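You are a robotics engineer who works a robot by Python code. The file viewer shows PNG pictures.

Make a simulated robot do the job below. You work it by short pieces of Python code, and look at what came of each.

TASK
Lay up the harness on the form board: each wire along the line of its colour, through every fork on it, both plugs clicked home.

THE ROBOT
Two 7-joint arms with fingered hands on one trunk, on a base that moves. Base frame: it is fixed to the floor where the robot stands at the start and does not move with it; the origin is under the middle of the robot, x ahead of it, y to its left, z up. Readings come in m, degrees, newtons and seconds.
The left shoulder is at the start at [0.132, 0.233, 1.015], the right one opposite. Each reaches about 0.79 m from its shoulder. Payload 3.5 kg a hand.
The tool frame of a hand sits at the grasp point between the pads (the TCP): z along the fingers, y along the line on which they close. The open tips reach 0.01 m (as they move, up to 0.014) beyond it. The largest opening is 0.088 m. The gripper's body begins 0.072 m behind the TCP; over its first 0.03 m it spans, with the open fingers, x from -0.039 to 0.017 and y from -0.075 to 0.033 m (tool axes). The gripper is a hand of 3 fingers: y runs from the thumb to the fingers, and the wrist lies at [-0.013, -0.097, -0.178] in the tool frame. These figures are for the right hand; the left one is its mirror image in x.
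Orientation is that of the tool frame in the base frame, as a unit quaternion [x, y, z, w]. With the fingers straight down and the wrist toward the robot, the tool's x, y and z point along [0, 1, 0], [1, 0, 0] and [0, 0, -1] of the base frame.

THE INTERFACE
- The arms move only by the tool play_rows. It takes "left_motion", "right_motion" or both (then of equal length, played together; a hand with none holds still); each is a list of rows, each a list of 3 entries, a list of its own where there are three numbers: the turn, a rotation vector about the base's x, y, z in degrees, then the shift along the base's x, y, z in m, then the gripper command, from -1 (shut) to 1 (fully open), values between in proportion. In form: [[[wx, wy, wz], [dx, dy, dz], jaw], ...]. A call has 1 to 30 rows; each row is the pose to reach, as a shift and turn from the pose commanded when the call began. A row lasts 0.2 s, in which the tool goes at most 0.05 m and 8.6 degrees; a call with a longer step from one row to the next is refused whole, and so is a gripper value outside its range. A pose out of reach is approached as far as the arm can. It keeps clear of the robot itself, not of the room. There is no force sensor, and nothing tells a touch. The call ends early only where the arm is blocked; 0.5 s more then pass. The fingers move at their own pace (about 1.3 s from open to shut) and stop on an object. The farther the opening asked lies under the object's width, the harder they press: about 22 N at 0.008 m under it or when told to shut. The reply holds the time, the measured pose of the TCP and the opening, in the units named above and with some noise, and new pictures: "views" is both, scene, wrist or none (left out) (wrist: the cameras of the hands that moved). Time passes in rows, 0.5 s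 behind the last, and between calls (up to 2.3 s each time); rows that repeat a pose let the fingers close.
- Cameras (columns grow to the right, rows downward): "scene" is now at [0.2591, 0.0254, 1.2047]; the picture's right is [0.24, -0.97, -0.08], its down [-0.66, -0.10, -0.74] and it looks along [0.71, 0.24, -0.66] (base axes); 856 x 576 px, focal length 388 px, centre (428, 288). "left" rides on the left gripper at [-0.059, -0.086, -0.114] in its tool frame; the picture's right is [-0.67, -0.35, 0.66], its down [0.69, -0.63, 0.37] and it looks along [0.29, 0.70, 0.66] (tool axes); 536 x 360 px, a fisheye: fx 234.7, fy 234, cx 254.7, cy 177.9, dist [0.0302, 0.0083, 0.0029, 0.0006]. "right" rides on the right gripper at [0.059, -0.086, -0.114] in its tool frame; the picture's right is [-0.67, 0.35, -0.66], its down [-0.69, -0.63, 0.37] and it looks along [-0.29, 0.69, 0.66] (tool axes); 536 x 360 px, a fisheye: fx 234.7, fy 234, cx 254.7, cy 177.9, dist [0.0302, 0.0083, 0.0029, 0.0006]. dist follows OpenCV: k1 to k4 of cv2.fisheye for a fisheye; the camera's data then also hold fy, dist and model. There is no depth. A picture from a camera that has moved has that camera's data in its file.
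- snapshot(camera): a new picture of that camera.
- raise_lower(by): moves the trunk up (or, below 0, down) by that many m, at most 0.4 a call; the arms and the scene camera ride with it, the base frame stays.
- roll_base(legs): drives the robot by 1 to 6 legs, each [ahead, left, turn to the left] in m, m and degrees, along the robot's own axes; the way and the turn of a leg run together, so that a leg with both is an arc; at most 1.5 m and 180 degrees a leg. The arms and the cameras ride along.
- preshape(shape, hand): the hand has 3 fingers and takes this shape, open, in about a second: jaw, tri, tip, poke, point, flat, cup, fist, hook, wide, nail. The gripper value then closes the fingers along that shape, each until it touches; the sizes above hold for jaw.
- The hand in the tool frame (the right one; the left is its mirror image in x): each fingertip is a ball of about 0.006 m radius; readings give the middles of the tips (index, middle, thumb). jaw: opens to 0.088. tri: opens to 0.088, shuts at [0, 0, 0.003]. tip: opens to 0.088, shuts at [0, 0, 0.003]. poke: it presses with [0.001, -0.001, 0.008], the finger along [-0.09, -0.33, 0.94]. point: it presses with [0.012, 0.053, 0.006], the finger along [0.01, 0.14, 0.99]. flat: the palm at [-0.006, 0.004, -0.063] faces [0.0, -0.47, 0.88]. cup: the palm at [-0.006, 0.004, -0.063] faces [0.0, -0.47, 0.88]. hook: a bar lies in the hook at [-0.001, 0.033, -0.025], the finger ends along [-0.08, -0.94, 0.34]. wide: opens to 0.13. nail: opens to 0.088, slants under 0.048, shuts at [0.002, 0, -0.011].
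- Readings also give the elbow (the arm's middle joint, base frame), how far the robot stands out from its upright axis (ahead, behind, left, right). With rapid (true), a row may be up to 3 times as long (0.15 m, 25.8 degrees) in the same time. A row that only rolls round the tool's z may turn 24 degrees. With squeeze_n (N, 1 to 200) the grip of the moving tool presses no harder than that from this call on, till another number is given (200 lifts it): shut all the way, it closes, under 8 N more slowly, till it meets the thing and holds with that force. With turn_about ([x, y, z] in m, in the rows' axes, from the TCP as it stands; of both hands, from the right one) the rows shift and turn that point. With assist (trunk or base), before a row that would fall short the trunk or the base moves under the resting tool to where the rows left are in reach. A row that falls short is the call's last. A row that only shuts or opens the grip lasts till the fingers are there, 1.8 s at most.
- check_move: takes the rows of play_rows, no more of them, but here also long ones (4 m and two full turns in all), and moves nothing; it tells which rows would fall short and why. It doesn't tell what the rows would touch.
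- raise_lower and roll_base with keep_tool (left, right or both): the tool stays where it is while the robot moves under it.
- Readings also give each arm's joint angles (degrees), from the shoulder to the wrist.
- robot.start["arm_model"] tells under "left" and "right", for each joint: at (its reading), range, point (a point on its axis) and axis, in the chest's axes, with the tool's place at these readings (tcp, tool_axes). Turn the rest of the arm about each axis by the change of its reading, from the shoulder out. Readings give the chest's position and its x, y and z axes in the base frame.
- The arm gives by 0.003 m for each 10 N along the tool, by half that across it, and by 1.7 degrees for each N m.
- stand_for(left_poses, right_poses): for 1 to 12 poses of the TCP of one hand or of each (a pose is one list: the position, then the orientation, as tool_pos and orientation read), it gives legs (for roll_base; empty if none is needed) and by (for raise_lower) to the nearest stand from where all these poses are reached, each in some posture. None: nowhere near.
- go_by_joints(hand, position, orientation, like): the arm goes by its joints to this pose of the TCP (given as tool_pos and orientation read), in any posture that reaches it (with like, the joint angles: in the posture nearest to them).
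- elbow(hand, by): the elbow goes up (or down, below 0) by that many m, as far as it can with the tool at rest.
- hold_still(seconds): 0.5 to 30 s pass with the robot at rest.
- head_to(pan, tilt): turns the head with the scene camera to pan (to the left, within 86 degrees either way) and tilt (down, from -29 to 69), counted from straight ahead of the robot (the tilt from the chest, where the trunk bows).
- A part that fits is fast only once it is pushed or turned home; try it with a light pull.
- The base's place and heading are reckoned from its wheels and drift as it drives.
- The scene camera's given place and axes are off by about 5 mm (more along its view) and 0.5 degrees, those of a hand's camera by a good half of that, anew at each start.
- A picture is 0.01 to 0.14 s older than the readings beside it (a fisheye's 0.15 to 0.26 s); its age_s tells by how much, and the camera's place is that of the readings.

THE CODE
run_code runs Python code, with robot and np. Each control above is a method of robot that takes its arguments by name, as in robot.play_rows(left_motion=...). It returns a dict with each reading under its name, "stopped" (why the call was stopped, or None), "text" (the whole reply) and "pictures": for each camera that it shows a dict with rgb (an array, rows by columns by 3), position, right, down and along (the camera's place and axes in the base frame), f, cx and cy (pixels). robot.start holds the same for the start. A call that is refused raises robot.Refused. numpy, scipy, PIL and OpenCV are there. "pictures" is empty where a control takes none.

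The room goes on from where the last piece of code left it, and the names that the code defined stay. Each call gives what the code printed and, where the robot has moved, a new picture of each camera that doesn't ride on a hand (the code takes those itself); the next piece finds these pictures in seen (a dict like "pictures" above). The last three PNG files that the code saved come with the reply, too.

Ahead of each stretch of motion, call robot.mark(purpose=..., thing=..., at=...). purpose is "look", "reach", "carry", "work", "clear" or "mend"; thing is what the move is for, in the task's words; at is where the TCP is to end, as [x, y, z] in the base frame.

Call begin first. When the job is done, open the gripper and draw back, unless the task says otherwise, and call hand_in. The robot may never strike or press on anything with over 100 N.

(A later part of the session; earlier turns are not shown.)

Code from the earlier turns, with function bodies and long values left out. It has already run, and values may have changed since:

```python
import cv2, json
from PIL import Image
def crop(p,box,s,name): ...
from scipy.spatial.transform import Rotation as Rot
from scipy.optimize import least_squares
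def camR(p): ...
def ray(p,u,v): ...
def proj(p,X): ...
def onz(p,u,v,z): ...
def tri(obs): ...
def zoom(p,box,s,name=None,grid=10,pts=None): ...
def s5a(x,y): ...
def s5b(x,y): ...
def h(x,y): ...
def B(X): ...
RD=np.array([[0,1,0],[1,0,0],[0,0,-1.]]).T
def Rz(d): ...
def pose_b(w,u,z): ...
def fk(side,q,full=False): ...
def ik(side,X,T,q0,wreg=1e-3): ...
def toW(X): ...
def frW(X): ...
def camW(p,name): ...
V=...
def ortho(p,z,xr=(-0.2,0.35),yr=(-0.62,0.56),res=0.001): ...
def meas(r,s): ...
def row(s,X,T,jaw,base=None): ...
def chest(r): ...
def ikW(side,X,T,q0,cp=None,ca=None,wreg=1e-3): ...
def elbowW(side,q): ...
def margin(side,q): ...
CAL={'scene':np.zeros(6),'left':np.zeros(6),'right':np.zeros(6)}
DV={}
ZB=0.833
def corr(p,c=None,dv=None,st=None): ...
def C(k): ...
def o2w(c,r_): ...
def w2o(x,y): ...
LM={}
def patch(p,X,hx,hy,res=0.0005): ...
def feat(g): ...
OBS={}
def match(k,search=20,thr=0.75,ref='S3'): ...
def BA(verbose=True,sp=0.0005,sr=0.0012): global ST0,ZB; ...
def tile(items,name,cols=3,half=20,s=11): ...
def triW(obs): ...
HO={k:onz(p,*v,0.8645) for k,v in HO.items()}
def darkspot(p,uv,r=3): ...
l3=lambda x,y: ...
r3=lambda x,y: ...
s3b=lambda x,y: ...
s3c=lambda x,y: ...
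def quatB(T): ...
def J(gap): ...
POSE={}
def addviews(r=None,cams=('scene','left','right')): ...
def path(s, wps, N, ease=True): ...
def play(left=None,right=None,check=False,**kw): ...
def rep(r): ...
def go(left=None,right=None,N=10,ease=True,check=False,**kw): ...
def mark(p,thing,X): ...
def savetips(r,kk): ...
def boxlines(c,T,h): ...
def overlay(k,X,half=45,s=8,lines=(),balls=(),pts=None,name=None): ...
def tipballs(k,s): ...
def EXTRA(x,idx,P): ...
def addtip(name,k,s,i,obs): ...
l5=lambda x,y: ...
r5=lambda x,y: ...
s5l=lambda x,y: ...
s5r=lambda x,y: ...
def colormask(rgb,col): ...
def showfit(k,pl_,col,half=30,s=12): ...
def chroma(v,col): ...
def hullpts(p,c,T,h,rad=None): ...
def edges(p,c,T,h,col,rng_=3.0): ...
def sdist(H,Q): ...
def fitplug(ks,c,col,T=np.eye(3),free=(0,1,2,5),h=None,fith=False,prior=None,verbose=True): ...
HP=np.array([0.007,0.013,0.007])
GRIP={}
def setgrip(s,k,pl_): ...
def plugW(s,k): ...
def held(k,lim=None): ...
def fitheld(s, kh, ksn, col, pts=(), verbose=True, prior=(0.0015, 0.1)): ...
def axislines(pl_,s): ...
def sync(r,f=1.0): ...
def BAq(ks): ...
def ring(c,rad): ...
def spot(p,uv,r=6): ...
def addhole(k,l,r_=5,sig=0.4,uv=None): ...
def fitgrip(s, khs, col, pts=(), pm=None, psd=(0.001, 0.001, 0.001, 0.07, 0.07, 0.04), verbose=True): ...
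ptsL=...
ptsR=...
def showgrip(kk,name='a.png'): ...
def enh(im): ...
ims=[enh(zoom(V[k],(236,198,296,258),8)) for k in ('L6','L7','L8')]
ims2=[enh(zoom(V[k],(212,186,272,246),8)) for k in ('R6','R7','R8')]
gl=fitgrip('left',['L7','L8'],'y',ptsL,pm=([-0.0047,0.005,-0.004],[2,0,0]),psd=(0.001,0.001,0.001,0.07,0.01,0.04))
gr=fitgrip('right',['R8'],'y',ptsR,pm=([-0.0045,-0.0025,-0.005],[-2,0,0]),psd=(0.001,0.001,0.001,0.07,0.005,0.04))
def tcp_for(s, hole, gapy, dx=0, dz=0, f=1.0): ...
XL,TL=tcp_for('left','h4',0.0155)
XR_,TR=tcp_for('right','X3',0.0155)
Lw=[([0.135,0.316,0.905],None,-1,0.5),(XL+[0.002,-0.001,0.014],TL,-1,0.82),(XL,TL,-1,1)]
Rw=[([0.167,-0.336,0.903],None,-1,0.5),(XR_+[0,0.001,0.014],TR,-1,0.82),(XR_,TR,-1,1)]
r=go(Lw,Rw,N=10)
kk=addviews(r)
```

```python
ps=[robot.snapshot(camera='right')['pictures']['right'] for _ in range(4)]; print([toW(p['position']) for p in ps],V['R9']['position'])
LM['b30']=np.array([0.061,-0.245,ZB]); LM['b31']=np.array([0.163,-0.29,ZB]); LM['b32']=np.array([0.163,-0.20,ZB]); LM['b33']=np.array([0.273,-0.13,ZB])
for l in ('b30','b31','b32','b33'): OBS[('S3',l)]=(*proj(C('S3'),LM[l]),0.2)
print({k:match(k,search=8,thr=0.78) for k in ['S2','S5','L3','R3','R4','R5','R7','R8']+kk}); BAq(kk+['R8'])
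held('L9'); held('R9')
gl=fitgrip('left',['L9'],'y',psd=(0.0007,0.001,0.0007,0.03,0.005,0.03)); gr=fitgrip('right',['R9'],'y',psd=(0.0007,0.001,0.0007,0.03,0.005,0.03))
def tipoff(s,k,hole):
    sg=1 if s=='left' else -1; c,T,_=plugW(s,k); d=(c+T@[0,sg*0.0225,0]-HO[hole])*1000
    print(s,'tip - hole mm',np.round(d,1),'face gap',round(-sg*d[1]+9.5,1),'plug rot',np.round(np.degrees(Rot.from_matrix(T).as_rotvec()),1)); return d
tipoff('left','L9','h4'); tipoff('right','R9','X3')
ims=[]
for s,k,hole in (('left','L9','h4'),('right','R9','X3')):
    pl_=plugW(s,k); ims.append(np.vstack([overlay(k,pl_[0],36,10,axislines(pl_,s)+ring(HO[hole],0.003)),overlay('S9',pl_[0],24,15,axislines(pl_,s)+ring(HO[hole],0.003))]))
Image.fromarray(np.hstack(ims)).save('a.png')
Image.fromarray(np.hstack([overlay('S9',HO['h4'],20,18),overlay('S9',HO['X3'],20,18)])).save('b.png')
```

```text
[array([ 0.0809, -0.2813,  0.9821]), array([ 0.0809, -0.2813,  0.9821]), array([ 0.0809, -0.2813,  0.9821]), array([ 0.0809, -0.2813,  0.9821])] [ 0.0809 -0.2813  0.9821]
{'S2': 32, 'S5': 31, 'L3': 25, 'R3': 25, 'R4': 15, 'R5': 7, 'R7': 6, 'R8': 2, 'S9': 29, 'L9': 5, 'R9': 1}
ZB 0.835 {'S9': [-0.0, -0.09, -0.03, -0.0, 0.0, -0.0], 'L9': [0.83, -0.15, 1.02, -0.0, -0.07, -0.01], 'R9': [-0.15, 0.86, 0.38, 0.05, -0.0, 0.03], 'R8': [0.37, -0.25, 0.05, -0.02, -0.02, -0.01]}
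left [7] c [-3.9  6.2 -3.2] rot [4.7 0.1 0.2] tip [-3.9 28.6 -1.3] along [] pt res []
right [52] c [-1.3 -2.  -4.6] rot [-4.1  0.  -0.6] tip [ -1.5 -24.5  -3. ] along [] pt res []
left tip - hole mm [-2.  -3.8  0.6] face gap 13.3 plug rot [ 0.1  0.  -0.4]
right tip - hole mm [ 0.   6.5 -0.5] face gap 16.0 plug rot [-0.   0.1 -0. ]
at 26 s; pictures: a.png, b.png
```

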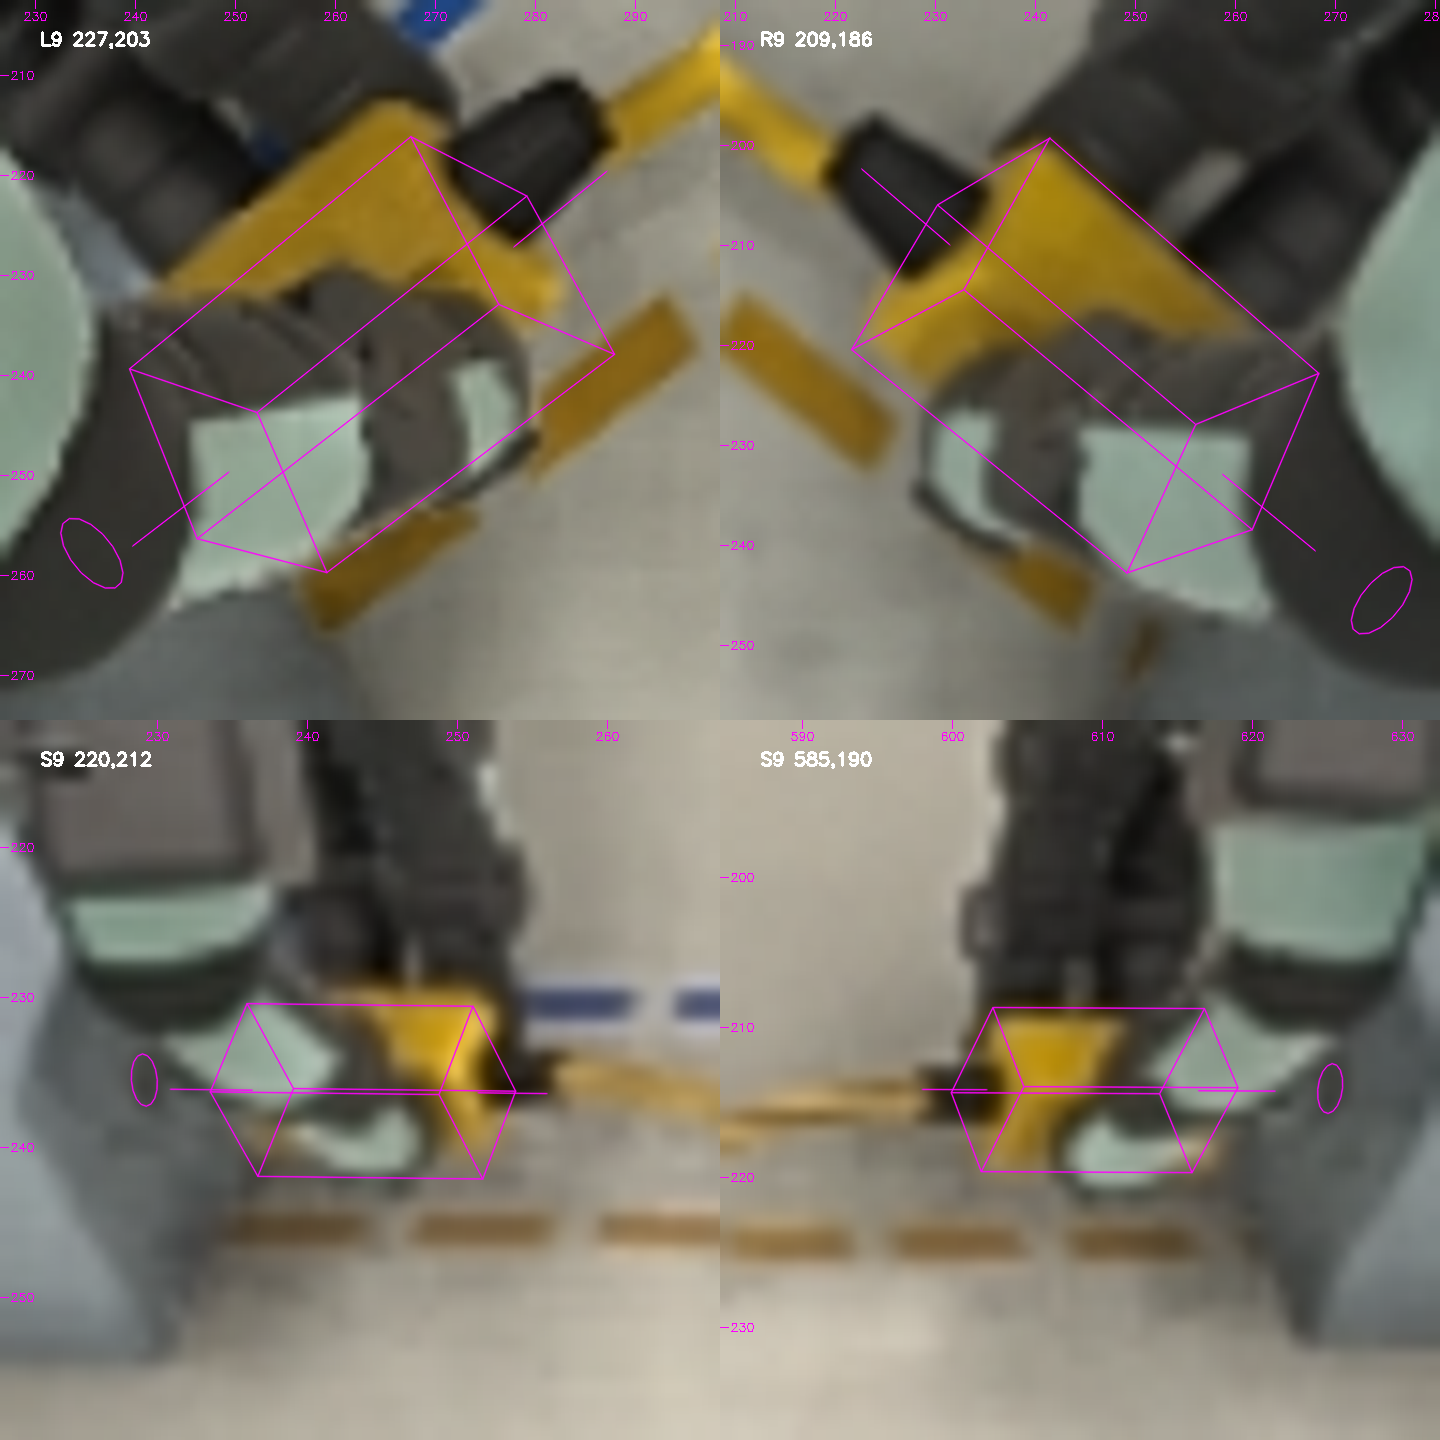

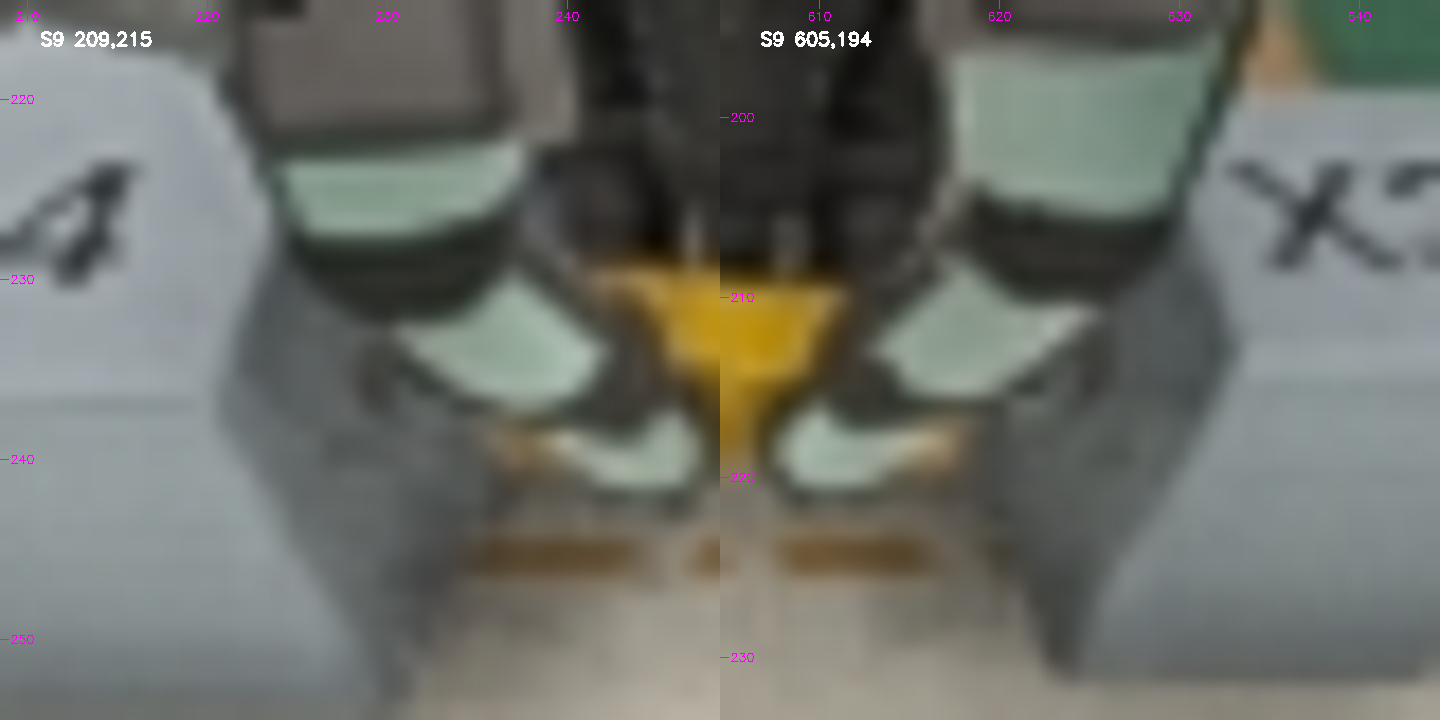

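```python
RAWPOSE=dict(POSE)
def fixpose():
    for k in list(POSE):
        RAWPOSE.setdefault(k,POSE[k]); X,T=RAWPOSE[k]; dv=DV.get(k,np.zeros(6)); cp=corr(V[k])['position']; Q=Rot.from_rotvec(dv[3:]).as_matrix()
        POSE[k]=(cp+dv[:3]+Q@(X-cp),Q@T)
def resid(k): return {l:np.round(proj(C(k),LM[l])-o[:2],1).tolist() for (kk_,l),o in OBS.items() if kk_==k}
for k in ('L9','R9','L8','R8'): print(k,resid(k))
print(CAL)
def showlm(k,name):
    zoom(V[k],(0,0,536,360),2.6,name,grid=0,pts=np.array([o[:2] for (kk_,l),o in OBS.items() if kk_==k]))
showlm('L9','a.png'); showlm('R9','b.png')
```

```text
L9 {'b1': [-0.4, 0.3], 'b2': [-0.0, 0.1], 'b3': [0.4, -0.3], 'b14': [-0.2, -0.7], 'b15': [-0.5, -0.3]}
R9 {'b32': [-0.5, -0.6]}
L8 {'b9': [0.0, 0.0], 'b10': [-0.0, 0.0], 'b11': [0.0, 0.1], 'b12': [0.1, -0.2], 'b13': [0.1, 0.0], 'b14': [-0.2, 0.1], 'b15': [0.2, -0.3], 'b16': [-0.1, 0.1], 'b18': [0.1, -0.1], 'h1': [-0.2, 0.4], 'h3': [0.0, -0.1], 'h4': [0.0, -0.2], 'h2': [0.0, 0.1]}
R8 {'X3': [0.1, 0.0], 'b31': [0.2, -0.3], 'b33': [0.0, 0.1]}
{'scene': array([-0.003 ,  0.0023, -0.0109,  0.0049,  0.0063, -0.0049]), 'left': array([ 0.0021, -0.0031,  0.0018, -0.0027,  0.0036, -0.0007]), 'right': array([-0.    ,  0.0033, -0.0056, -0.0041,  0.    ,  0.0023])}
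at 26 s; pictures: a.png, b.png
```

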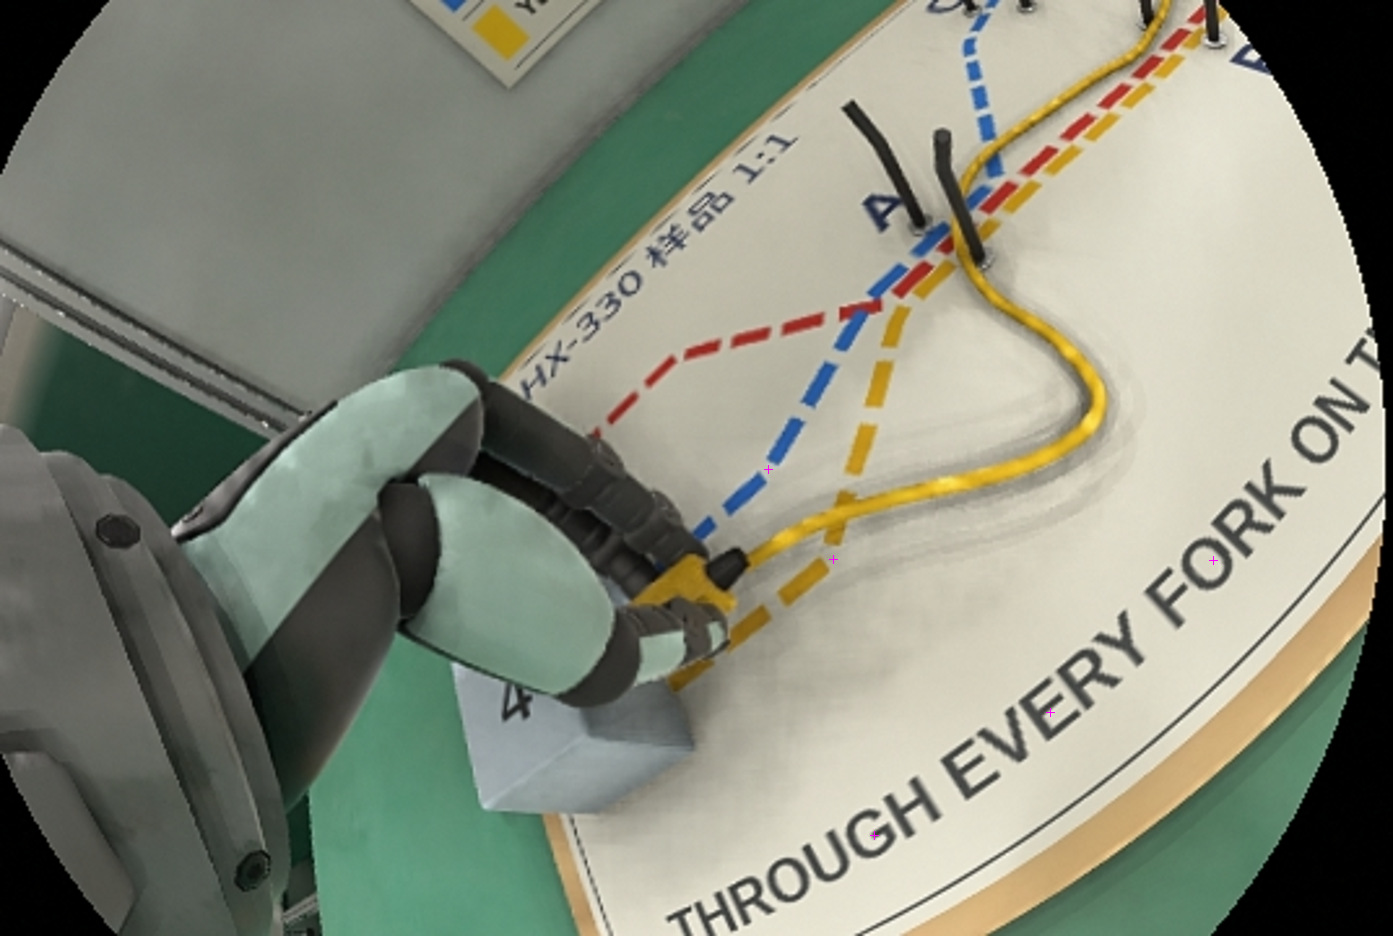

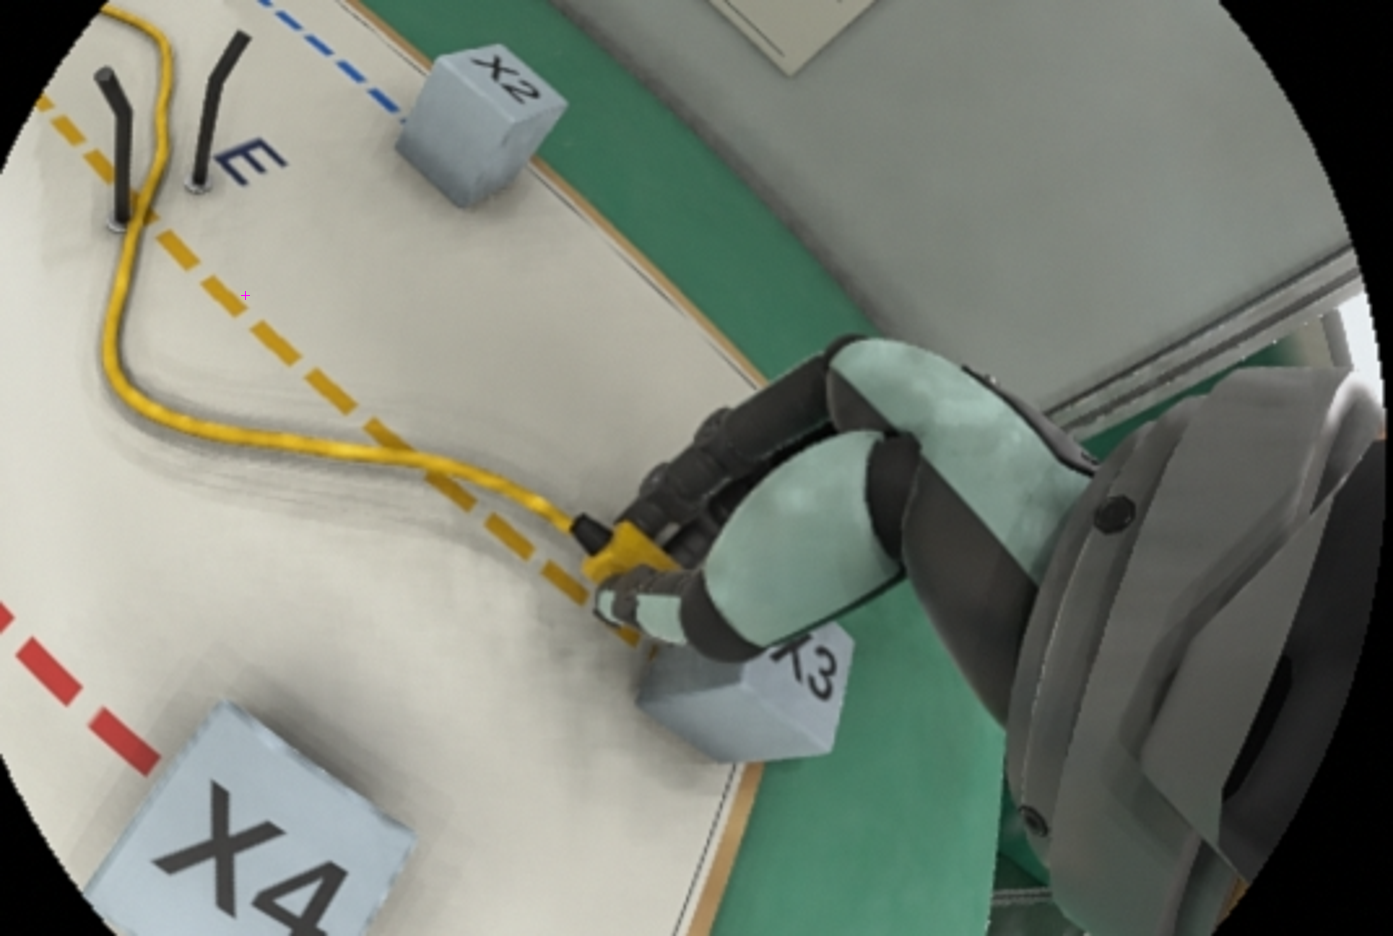

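```python
def feat(g,sg=1.5):
    g=cv2.GaussianBlur(g,(0,0),sg); l=np.log(g+10); return (l-cv2.GaussianBlur(l,(0,0),12)).astype(np.float32)
def match(k,search=12,thr=0.78,ref='S3',dbg=False):
    p=C(k); pr=C(ref); cnt=0
    for l,X in LM.items():
        if l[0]!='b': continue
        Xr=onz(pr,*OBS[(ref,l)][:2],ZB)
        t,_=patch(pr,Xr,22+10,30+10); t=feat(t)[10:-10,10:-10]
        OBS.pop((k,l),None)
        _,ok=patch(p,X,22,30)
        if not ok: continue
        d=np.linalg.norm(X-p['position'])
        g,_=patch(p,X,22+search+10,30+search+10); g=feat(g,2.6 if d/p['f']<0.0013 else 1.5)[10:-10,10:-10]
        m=cv2.matchTemplate(g,t,cv2.TM_CCOEFF_NORMED); _,mx,_,(cx,cy)=cv2.minMaxLoc(m)
        if dbg: print(l,round(mx,2),cx-search,cy-search,end='; ')
        if mx<thr or not(0<cx<2*search and 0<cy<2*search): continue
        sx=0.5*(m[cy,cx-1]-m[cy,cx+1])/(m[cy,cx-1]-2*mx+m[cy,cx+1]); sy=0.5*(m[cy-1,cx]-m[cy+1,cx])/(m[cy-1,cx]-2*mx+m[cy+1,cx])
        Y=X-np.array([cy+sy-search,cx+sx-search,0])*0.0005
        OBS[(k,l)]=(*proj(p,Y),max(0.3,0.0003*p['f']/d)); cnt+=1
    if dbg: print()
    return cnt
old=kk; kk=addviews(r); savetips(r,kk); print(kk)
for a,b in zip(old,kk):
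    g=lambda k:cv2.cvtColor(V[k]['rgb'],cv2.COLOR_RGB2GRAY).astype(np.float32)
    box=np.s_[150:340,300:480] if a[0]=='L' else np.s_[100:340,30:200] if a[0]=='R' else np.s_[150:300,300:550]
    print(a,b,cv2.phaseCorrelate(g(a)[box],g(b)[box]),V[b]['position']-V[a]['position'])
for k in ('L9','R9'): DV.pop(k,None); match(k,dbg=True)
for k in kk[1:]: match(k,dbg=True)
```

```text
['S10', 'L10', 'R10']
S9 S10 ((0.0048471205101776604, 0.006000160653726994), 0.9908279452006022) [0. 0. 0.]
L9 L10 ((-0.006460331791487306, -0.010769651906741728), 1.0011049251865458) [0. 0. 0.]
R9 R10 ((0.0001644854962989939, -0.008744911029324953), 1.0031771156522962) [0. 0. 0.]
b1 0.95 1 2; b2 0.95 0 2; b3 0.94 -2 2; b7 0.21 -7 8; b9 0.9 2 10; b10 0.9 0 10; b11 0.85 -1 11; b12 0.9 -4 11; b13 0.97 1 8; b14 0.85 -1 4; b15 0.94 1 5; b16 0.92 -2 6; b17 0.75 -4 7; b18 0.95 -7 9; 
b25 0.75 2 1; b28 0.19 -9 -12; b31 0.67 -1 0; b32 0.93 4 0; b33 0.95 7 5; 
b1 0.95 1 2; b2 0.95 0 2; b3 0.94 -2 2; b7 0.2 -7 8; b9 0.9 2 10; b10 0.9 0 10; b11 0.84 -1 11; b12 0.9 -4 11; b13 0.97 1 8; b14 0.85 -1 4; b15 0.94 1 5; b16 0.92 -2 6; b17 0.75 -4 7; b18 0.95 -7 9; 
b25 0.75 2 1; b28 0.19 -10 -11; b31 0.67 -1 0; b32 0.93 4 0; b33 0.95 7 5;
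at 26 s; pictures: none, as the robot has not moved
```

```python
for k in ('S10','L10','R10'):
    for key in [q for q in OBS if q[0]==k]: OBS.pop(key)
print({k:match(k,search=14,thr=0.8) for k in ('L5','L6','L7','L8','L9','R4','R5','R6','R7','R8','R9')})
OBS.pop(('L9','b14'),None)
BA(True,sp=0.0007,sr=0.003)
```

```text
{'L5': 2, 'L6': 1, 'L7': 9, 'L8': 9, 'L9': 12, 'R4': 14, 'R5': 8, 'R6': 5, 'R7': 7, 'R8': 2, 'R9': 2}
scene [ -2.8   2.5 -10.9] [ 0.3   0.34 -0.31] sd [1.  0.7 0.9]
left [ 2.  -2.7  1.8] [-0.1   0.19 -0.09] sd [0.6 0.7 1.2]
right [ 0.1  3.3 -5.5] [-0.17  0.04  0.13] sd [0.7 0.6 1.2]
st [-0.0001 -0.0031 -0.0045] ZB 0.8349 0.001
L0 15 rms 0.08 max 0.2 X2 [-0.   0.  -0.2] [0.07 0.08 0.05]
L3 26 rms 0.07 max 0.3 X2 [-0.1  0.4  0.3] [ 0.02 -0.05  0.03]
L5 4 rms 0.1 max 0.2 tL5m [-0.5  0.1 -0.3] [ 0.04  0.13 -0.02]
L6 1 rms 0.03 max 0.0 b0 [-0.1 -0.2 -0. ] [-0.02  0.02 -0.05]
L7 9 rms 0.09 max 0.2 b10 [ 0.2 -0.1 -1.1] [0.01 0.08 0.08]
L8 13 rms 0.11 max 0.4 h1 [ 0.2 -0.3 -0.3] [-0.08 -0.01 -0.03]
L9 11 rms 0.12 max 0.3 b3 [ 0.5 -0.1  1.5] [-0.07 -0.2  -0.03]
R0 9 rms 0.13 max 0.3 b20 [-0.4 -0.2  0.2] [ 0.01  0.03 -0.02]
R3 30 rms 0.07 max 0.2 h4 [-0.3 -0.   0.1] [0.03 0.05 0.04]
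R4 14 rms 0.06 max 0.1 b25 [-0.2 -0.3  0.1] [-0.02 -0.03 -0.1 ]
R5 10 rms 0.19 max 0.5 b31 [-0.3  0.2  0.2] [0.04 0.03 0.04]
R6 5 rms 0.11 max 0.3 b25 [ 0.1 -0.6 -0.7] [-0.11  0.1  -0.07]
R7 7 rms 0.19 max 0.5 b30 [ 0.6  0.3 -0.7] [-0.05  0.02 -0.01]
R8 3 rms 0.13 max 0.2 b31 [ 0.6 -0.1 -0. ] [-0.1  -0.05 -0.02]
R9 2 rms 0.17 max 0.2 b32 [-0.3  0.6  0.7] [ 0.22 -0.12  0.05]
S0 32 rms 0.09 max 0.3 h1 [0.4 0.1 0.1] [-0.    0.01  0.03]
S1 31 rms 0.06 max 0.1 h3 [ 0.1  0.4 -0. ] [ 0.02 -0.01  0.01]
S2 38 rms 0.08 max 0.3 h1 [-0.2  0.1  0. ] [ 0.03 -0.02 -0.  ]
S3 40 rms 0.07 max 0.2 h1 [-0.2 -0.1 -0. ] [-0.01 -0.01 -0.  ]
S5 35 rms 0.09 max 0.3 tL5i [-0.1 -0.   0. ] [-0.02 -0.   -0.  ]
S6 28 rms 0.06 max 0.1 b17 [-0.1 -0.2  0.1] [-0.02  0.01  0.01]
S7 28 rms 0.07 max 0.3 b11 [ 0.1 -0.1 -0. ] [-0.02  0.    0.  ]
S8 24 rms 0.07 max 0.3 b11 [-0.1 -0.1  0. ] [-0.01 -0.   -0.03]
S9 29 rms 0.09 max 0.3 b11 [-0.  -0.1 -0. ] [-0.01 -0.   -0.01]
at 26 s; pictures: none, as the robot has not moved
```

```python
ZT=0.879
print('top z', triW([('R8',(120/2.5-.5,611/2.5-.5)),('R7',(107/2.5-.5,622/2.5-.5)),('R9',(217/2.5-.5,675/2.5-.5)),('S3',(430+902/5.5-.5,150+496/5.5-.5))]))
a=ortho(C('R7'),ZT,(0.02,0.32),(-0.43,-0.13),0.0005); b=ortho(C('L7'),ZT,(0.02,0.32),(0.13,0.43),0.0005)
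c=ortho(C('R7'),ZB,(0.02,0.32),(-0.43,-0.13),0.0005); d=ortho(C('R9'),ZB,(0.02,0.32),(-0.43,-0.13),0.0005)
Image.fromarray(np.vstack([np.hstack([b,a]),np.hstack([c,d])])).save('a.png')
```

```text
top z (array([ 0.0787, -0.2764,  0.8795]), [[-0.3, 0.2], [0.7, -1.6], [-1.4, 3.0], [0.1, 0.0]])
at 26 s; pictures: a.png
```

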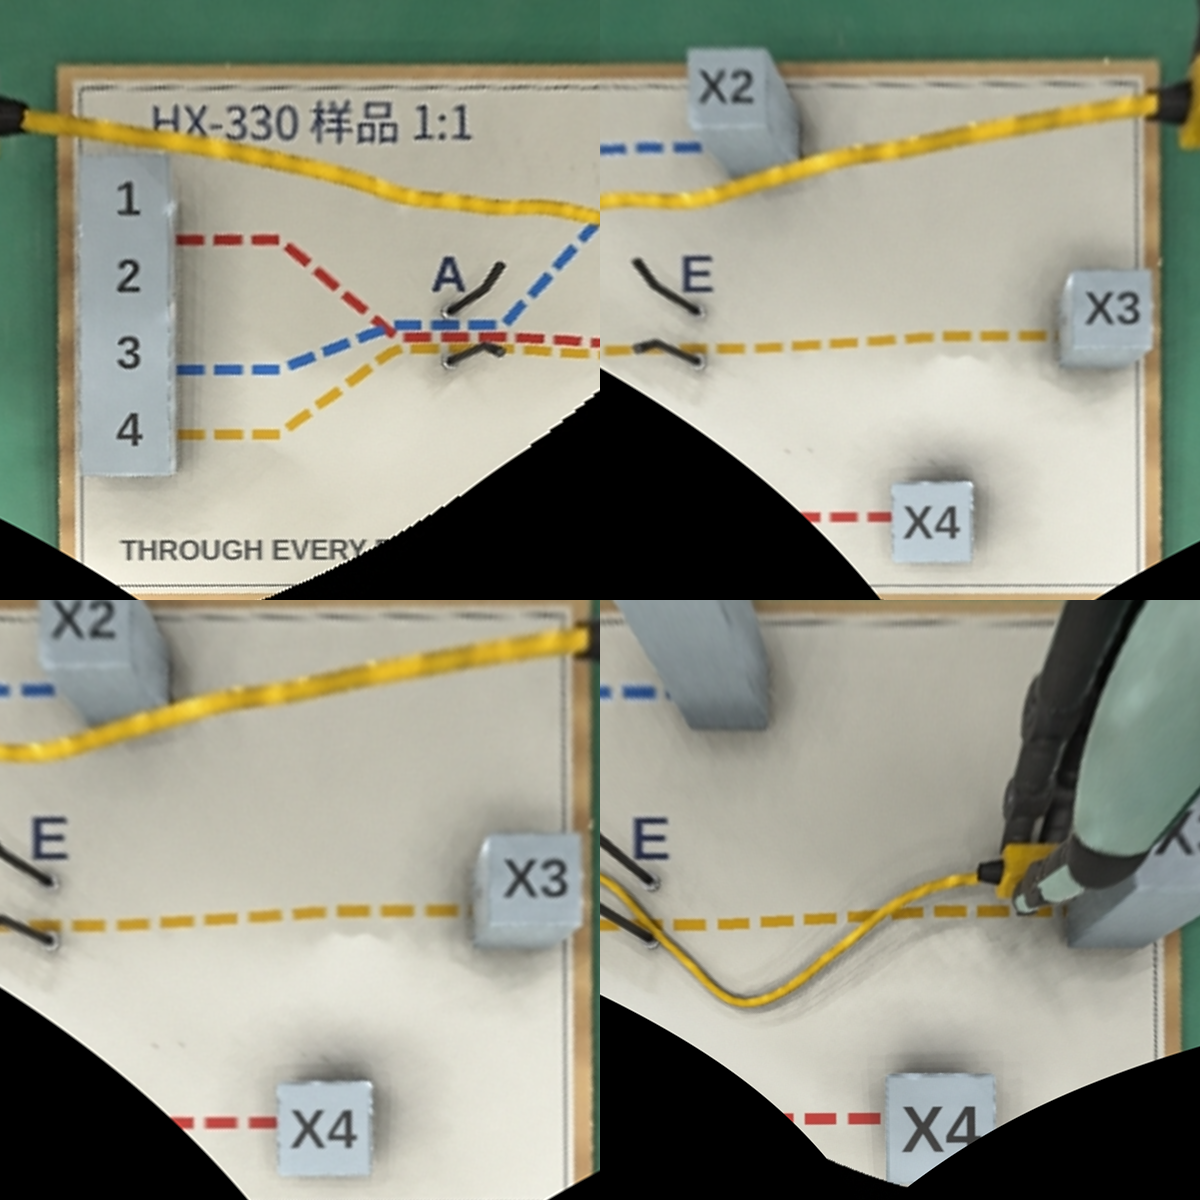

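```python
PATCH={}
def addpatch(l,ref,X,hx,hy):
    LM[l]=np.array(X,float); PATCH[l]=(ref,hx,hy); OBS[(ref,l)]=(*proj(C(ref),X),0.2)
oR=lambda c,r_,z:[0.32-r_*0.0005,-0.13-c*0.0005,z]; oL=lambda c,r_,z:[0.32-r_*0.0005,0.43-c*0.0005,z]
addpatch('pX4a','R7',oR(319,521,ZT),18,15); addpatch('pX4b','R7',oR(346,521,ZT),18,15); addpatch('pX3a','R7',oR(499,308,ZT),18,15); addpatch('pX3b','R7',oR(528,308,ZT),18,14); addpatch('pX2','R7',oR(127,88,ZT),18,28)
for i,yy in enumerate((199,276,353,430)): addpatch('p%d'%(i+1),'L7',oL(129,yy,ZT),22,18)
addpatch('bE','R7',oR(50,238,ZB),24,20); addpatch('bA','L7',[0.200,0.1865,ZB],22,20)
addpatch('by1','R7',oR(170,322,ZB),14,26); addpatch('by2','R7',oR(372,311,ZB),14,24); addpatch('by3','R7',oR(215,319,ZB),14,26); addpatch('br1','R7',oR(228,523,ZB),14,28)
def match2(k,ls=None,search=10,thr=0.85,dbg=False):
    p=C(k); got=[]
    for l in (ls or LM):
        if l not in PATCH and not(l[0]=='b'): continue
        ref,hx,hy=PATCH.get(l,('S3',22,30))
        if ref==k: continue
        X=LM[l]; pr=C(ref); Xr=onz(pr,*OBS[(ref,l)][:2],X[2]); OBS.pop((k,l),None)
        if not patch(p,X,hx,hy)[1]: continue
        def foot(p):
            Jm=np.array([proj(p,X+[.001,0,0])-proj(p,X),proj(p,X+[0,.001,0])-proj(p,X)]); return 2/np.sqrt(abs(np.linalg.det(Jm)))
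        fa,fb=foot(pr),foot(p); ex=0.75*np.sqrt(abs(fa**2-fb**2))
        sa,sb=(np.hypot(1.2,ex),1.2) if fb>fa else (1.2,np.hypot(1.2,ex))
        t=feat(patch(pr,Xr,hx+10,hy+10)[0],sa)[10:-10,10:-10]; g=feat(patch(p,X,hx+search+10,hy+search+10)[0],sb)[10:-10,10:-10]
        m=cv2.matchTemplate(g,t,cv2.TM_CCOEFF_NORMED); _,mx,_,(cx,cy)=cv2.minMaxLoc(m)
        if dbg: print(l,round(mx,2),cx-search,cy-search,end='; ')
        if mx<thr or not(0<cx<2*search and 0<cy<2*search): continue
        sx=0.5*(m[cy,cx-1]-m[cy,cx+1])/(m[cy,cx-1]-2*mx+m[cy,cx+1]); sy=0.5*(m[cy-1,cx]-m[cy+1,cx])/(m[cy-1,cx]-2*mx+m[cy+1,cx])
        Y=X-np.array([cy+sy-search,cx+sx-search,0])*0.0005
        OBS[(k,l)]=(*proj(p,Y),max(0.3,0.0002*p['f']/np.linalg.norm(Y-p['position']))); got.append(l)
    return got
for k in ('S2','S3','S5','L3','R3','R4','R5','L5','L7','L8','L9','R8','R9'): print(k,match2(k,list(PATCH)))
BA(True,sp=0.0007,sr=0.003)
for l in HO: HO[l]=LM[l]
print(HO); print({l:LM[l] for l in PATCH})
```

```text
S2 ['pX4a', 'pX4b', 'pX3a', 'pX3b', 'pX2', 'p1', 'p2', 'p3', 'p4', 'by1', 'by2', 'by3', 'br1']
S3 ['pX4a', 'pX4b', 'pX3a', 'pX3b', 'pX2', 'p1', 'p2', 'p3', 'p4', 'by1', 'by2', 'by3', 'br1']
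S5 ['pX4a', 'pX4b', 'pX3a', 'pX3b', 'pX2', 'p1', 'p2', 'p3', 'p4', 'by1', 'by2', 'by3', 'br1']
L3 ['pX2', 'p1', 'p2', 'p3', 'p4', 'bE', 'by1', 'by2', 'by3']
R3 ['pX4a', 'pX4b', 'pX3b', 'pX2', 'p1', 'p2', 'p3', 'bA', 'by1', 'by3', 'br1']
R4 ['pX4a', 'pX4b', 'pX3a', 'pX2', 'by1', 'by2', 'by3', 'br1']
R5 ['by1', 'by3', 'br1']
L5 []
L7 []
L8 ['p3', 'p4', 'bA']
L9 ['bA']
R8 ['pX4a', 'pX4b', 'pX3b', 'pX2', 'bE', 'by2']
R9 ['pX3b', 'pX2', 'bE', 'by1', 'by2', 'by3']
scene [ -2.7   2.4 -10.9] [ 0.3   0.33 -0.32] sd [0.9 0.7 0.8]
left [ 1.9 -2.6  2.1] [-0.1   0.19 -0.1 ] sd [0.6 0.6 1.1]
right [ 0.3  3.3 -5.2] [-0.16  0.03  0.09] sd [0.6 0.6 1.1]
st [-0.0001 -0.0031 -0.0046] ZB 0.8346 0.0009
L0 15 rms 0.08 max 0.2 X2 [-0.   0.  -0.1] [0.06 0.08 0.05]
L3 35 rms 0.07 max 0.2 X2 [-0.2  0.5  0.4] [ 0.   -0.06  0.02]
L5 4 rms 0.09 max 0.2 tL5m [-0.5  0.1 -0.4] [ 0.05  0.14 -0.02]
L6 1 rms 0.03 max 0.0 b0 [-0.1 -0.2 -0.1] [-0.02  0.03 -0.05]
L7 14 rms 0.07 max 0.2 b10 [ 0.3 -0.1 -1.1] [0.01 0.08 0.09]
L8 16 rms 0.09 max 0.4 h1 [ 0.2 -0.3 -0.4] [-0.08 -0.03 -0.02]
L9 12 rms 0.12 max 0.3 b3 [ 0.5 -0.1  1.6] [-0.07 -0.2  -0.04]
R0 9 rms 0.13 max 0.3 b20 [-0.3 -0.2  0.2] [ 0.03  0.02 -0.03]
R3 41 rms 0.07 max 0.2 X4 [-0.3  0.1  0.1] [0.05 0.04 0.03]
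R4 22 rms 0.07 max 0.2 b25 [-0.2 -0.2 -0.2] [ 0.01 -0.04 -0.12]
R5 13 rms 0.18 max 0.6 b31 [-0.2  0.3  0. ] [0.06 0.04 0.03]
R6 5 rms 0.12 max 0.3 b25 [ 0.1 -0.6 -0.8] [-0.1   0.13 -0.08]
R7 17 rms 0.12 max 0.3 b30 [ 1.1  0.4 -1.6] [-0.01  0.02 -0.01]
R8 9 rms 0.11 max 0.3 pX3b [ 0.9 -0.1 -0.3] [-0.09 -0.07  0.02]
R9 8 rms 0.13 max 0.2 b32 [-1.3  0.1  2.4] [ 0.05 -0.12  0.08]
S0 32 rms 0.09 max 0.3 h1 [0.4 0.1 0. ] [-0.    0.02  0.03]
S1 31 rms 0.06 max 0.1 h3 [ 0.1  0.4 -0.1] [ 0.02 -0.01  0.01]
S2 51 rms 0.07 max 0.3 h1 [-0.2  0.1  0.1] [ 0.03 -0.02 -0.  ]
S3 53 rms 0.07 max 0.2 h1 [-0.2 -0.1  0. ] [-0.02 -0.01  0.  ]
S5 48 rms 0.09 max 0.3 tL5i [-0.1 -0.1  0.1] [-0.02 -0.   -0.  ]
S6 28 rms 0.06 max 0.1 b17 [-0.1 -0.2  0.1] [-0.03  0.01  0.01]
S7 28 rms 0.07 max 0.3 b11 [ 0.1 -0.  -0. ] [-0.02  0.    0.01]
S8 24 rms 0.07 max 0.3 b11 [-0.1 -0.1  0. ] [-0.01 -0.   -0.03]
S9 29 rms 0.09 max 0.3 b11 [-0.  -0.1 -0. ] [-0.01 -0.   -0.01]
{'h1': array([0.2191, 0.3444, 0.8612]), 'h2': array([0.1825, 0.3455, 0.8599]), 'h3': array([0.1439, 0.3451, 0.8604]), 'h4': array([0.1055, 0.3448, 0.8606]), 'X2': array([ 0.2756, -0.1749,  0.8605]), 'X3': array([ 0.1656, -0.3649,  0.8605]), 'X4': array([ 0.0605, -0.2757,  0.86  ])}
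{'pX4a': array([ 0.0605, -0.2899,  0.881 ]), 'pX4b': array([ 0.0605, -0.3032,  0.8811]), 'pX3a': array([ 0.1659, -0.3789,  0.8807]), 'pX3b': array([ 0.1662, -0.3933,  0.8801]), 'pX2': array([ 0.2743, -0.195 ,  0.8808]), 'p1': array([0.2198, 0.3655, 0.8806]), 'p2': array([0.1816, 0.3654, 0.8807]), 'p3': array([0.1434, 0.3654, 0.8807]), 'p4': array([0.1052, 0.3654, 0.8808]), 'bE': array([ 0.2014, -0.1554,  0.8346]), 'bA': array([0.2005, 0.1868, 0.8346]), 'by1': array([ 0.1595, -0.2153,  0.8346]), 'by2': array([ 0.165 , -0.3159,  0.8346]), 'by3': array([ 0.161 , -0.2378,  0.8346]), 'br1': array([ 0.0593, -0.2442,  0.8346])}
at 26 s; pictures: none, as the robot has not moved
```

```python
def blockW(l):
    if l=='H': return np.array([(HO['h2'][0]+HO['h3'][0])/2,HO['h3'][1]+0.02,(ZB+0.8807)/2]),np.eye(3),np.array([0.079,0.02,(0.8807-ZB)/2])
    sg=-1; return np.array([HO[l][0],HO[l][1]-0.02,(ZB+0.8807)/2]),np.eye(3),np.array([0.02,0.02,(0.8807-ZB)/2])
ims=[overlay('R9',blockW('X3')[0],45,8,boxlines(*blockW('X3'))),overlay('R9',blockW('X4')[0]+[0.01,0,0.02],72,5,boxlines(*blockW('X4'))),overlay('R8',blockW('X3')[0],45,8,boxlines(*blockW('X3'))),overlay('R8',blockW('X4')[0]+[0,0,0.02],60,6,boxlines(*blockW('X4')))]
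Image.fromarray(np.vstack([np.hstack(ims[:2]),np.hstack(ims[2:])])).save('a.png')
ims=[overlay('L9',[0.09,0.355,0.86],60,6,boxlines(*blockW('H'))),overlay('L8',[0.10,0.355,0.865],60,6,boxlines(*blockW('H')))]
Image.fromarray(np.hstack(ims)).save('b.png')
```

```text
at 26 s; pictures: a.png, b.png
```

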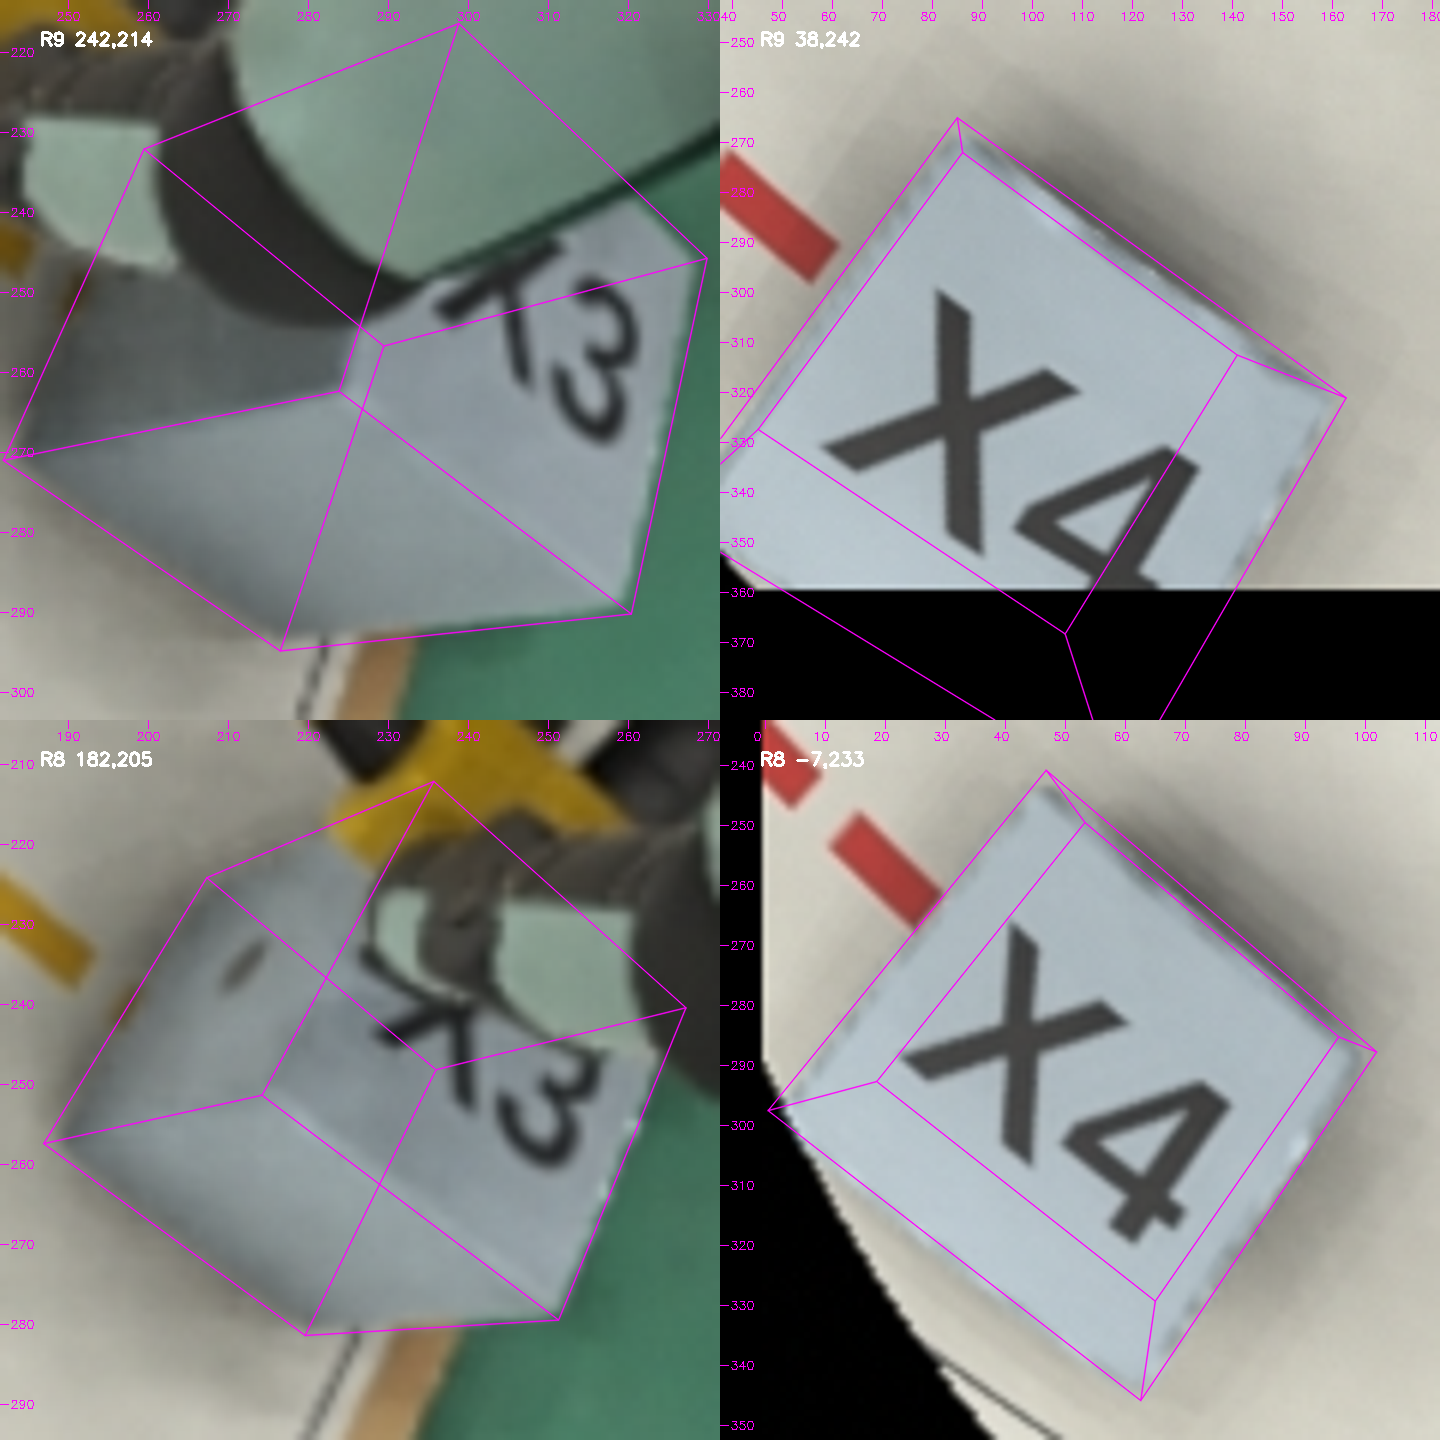

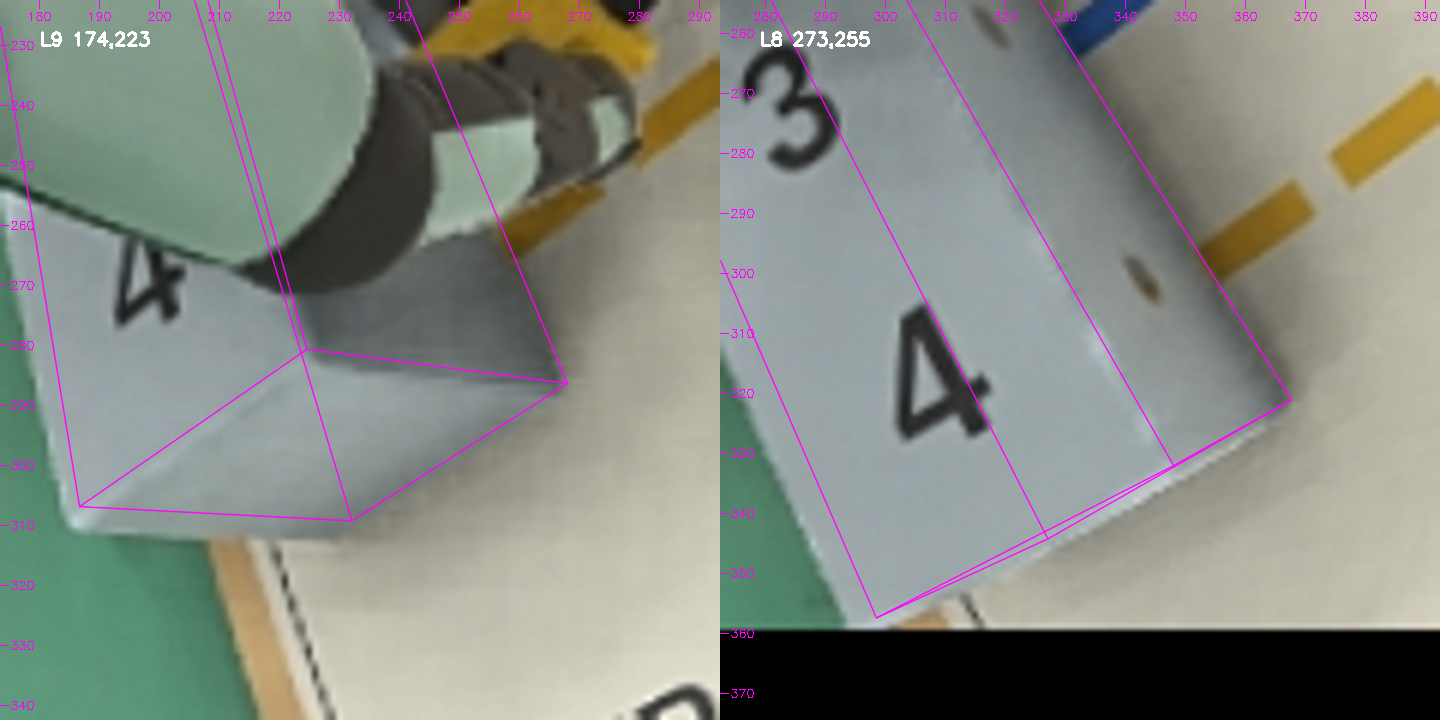

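```python
_BA=BA
def BAq(ks):
    _BA(False,sp=0.0009,sr=0.003); fixpose(); print('ZB',round(ZB,4),{k:np.round(np.r_[DV[k][:3]*1000,np.degrees(DV[k][3:])],2).tolist() for k in ks if k in DV})
    for l in HO: HO[l]=LM[l]
BAq(['L9','R9']); kk=['S9','L9','R9']
for k,s,z in (('L6','left',0.827),('R6','right',0.827)):
    c0=[-0.0525,0.5096,z] if s=='left' else [-0.051,-0.272,z]
    f_=fitplug([k],c0,'y',free=(0,1,5)); print('on bench',s,np.round((f_[0]-POSE[k][0])*1000,1))
ptsL2=[a for a in ptsL]+[('S9',(220+553/15-.5,212+(1077-720)/15-.5),-0.021,0.5)]
ptsR2=[a for a in ptsR]+[('S9',(585+(925-720)/15-.5,190+(1098-720)/15-.5),-0.021,0.5)]
gl=fitgrip('left',['L7','L8','L9'],'y',ptsL2,pm=([-0.004,0.005,-0.0035],[2,0,0]),psd=(0.001,0.001,0.001,0.07,0.005,0.04)); gr=fitgrip('right',['R8','R9'],'y',ptsR2,pm=([-0.0035,-0.0025,-0.004],[-2,0,0]),psd=(0.001,0.001,0.001,0.07,0.005,0.04))
GRIP['left']=gl; GRIP['right']=gr
dl=tipoff('left','L9','h4'); dr=tipoff('right','R9','X3')
def showins(kk,holes,name='a.png'):
    ims=[]
    for s,k,hole in (('left',kk[1],holes[0]),('right',kk[2],holes[1])):
        if hole is None: continue
        pl_=plugW(s,k); ims.append(np.vstack([overlay(k,pl_[0],36,10,axislines(pl_,s)+ring(HO[hole],0.003)),overlay(kk[0],pl_[0],24,15,axislines(pl_,s)+ring(HO[hole],0.003))]))
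    Image.fromarray(np.hstack(ims)).save(name)
showins(kk,('h4','X3'))
```

```text
ZB 0.8345 {'L9': [0.64, -0.23, 1.78, -0.06, -0.15, -0.03], 'R9': [-1.3, 0.18, 2.63, 0.03, -0.08, 0.07]}
['L6'] [67] c [-0.0524  0.5093  0.827 ] rot [0.  0.  2.5] h [0.007 0.013 0.007] rms 0.09
on bench left [-5.2  5.4 -4.2]
['R6'] [65] c [-0.0508 -0.2723  0.827 ] rot [ 0.   0.  -0.6] h [0.007 0.013 0.007] rms 0.24
on bench right [-4.9 -1.6 -4.6]
left [64, 60, 15] c [-2.9  5.9 -3. ] rot [5.6 0.  0.8] tip [-3.2 28.3 -0.8] along [-0.1  1.4] pt res [ 2.5 -0.9  3.7  1.9 -1.2  0.3 -0.5 -0.1  0.2  0.3 -1.  -0.7]
right [57, 52] c [-1.9 -2.4 -3.8] rot [-3.6  0.   0.4] tip [ -1.8 -24.9  -2.4] along [-0.3] pt res [-3.4  0.6 -0.4 -1.1  0.5 -0.   1.  -2.5]
left tip - hole mm [-1.  -3.9  3.8] face gap 13.4 plug rot [ 1.7 -0.2  0.2]
right tip - hole mm [-2.4  7.4  4. ] face gap 16.9 plug rot [-0.2 -0.1  0.9]
at 26 s; pictures: a.png
```

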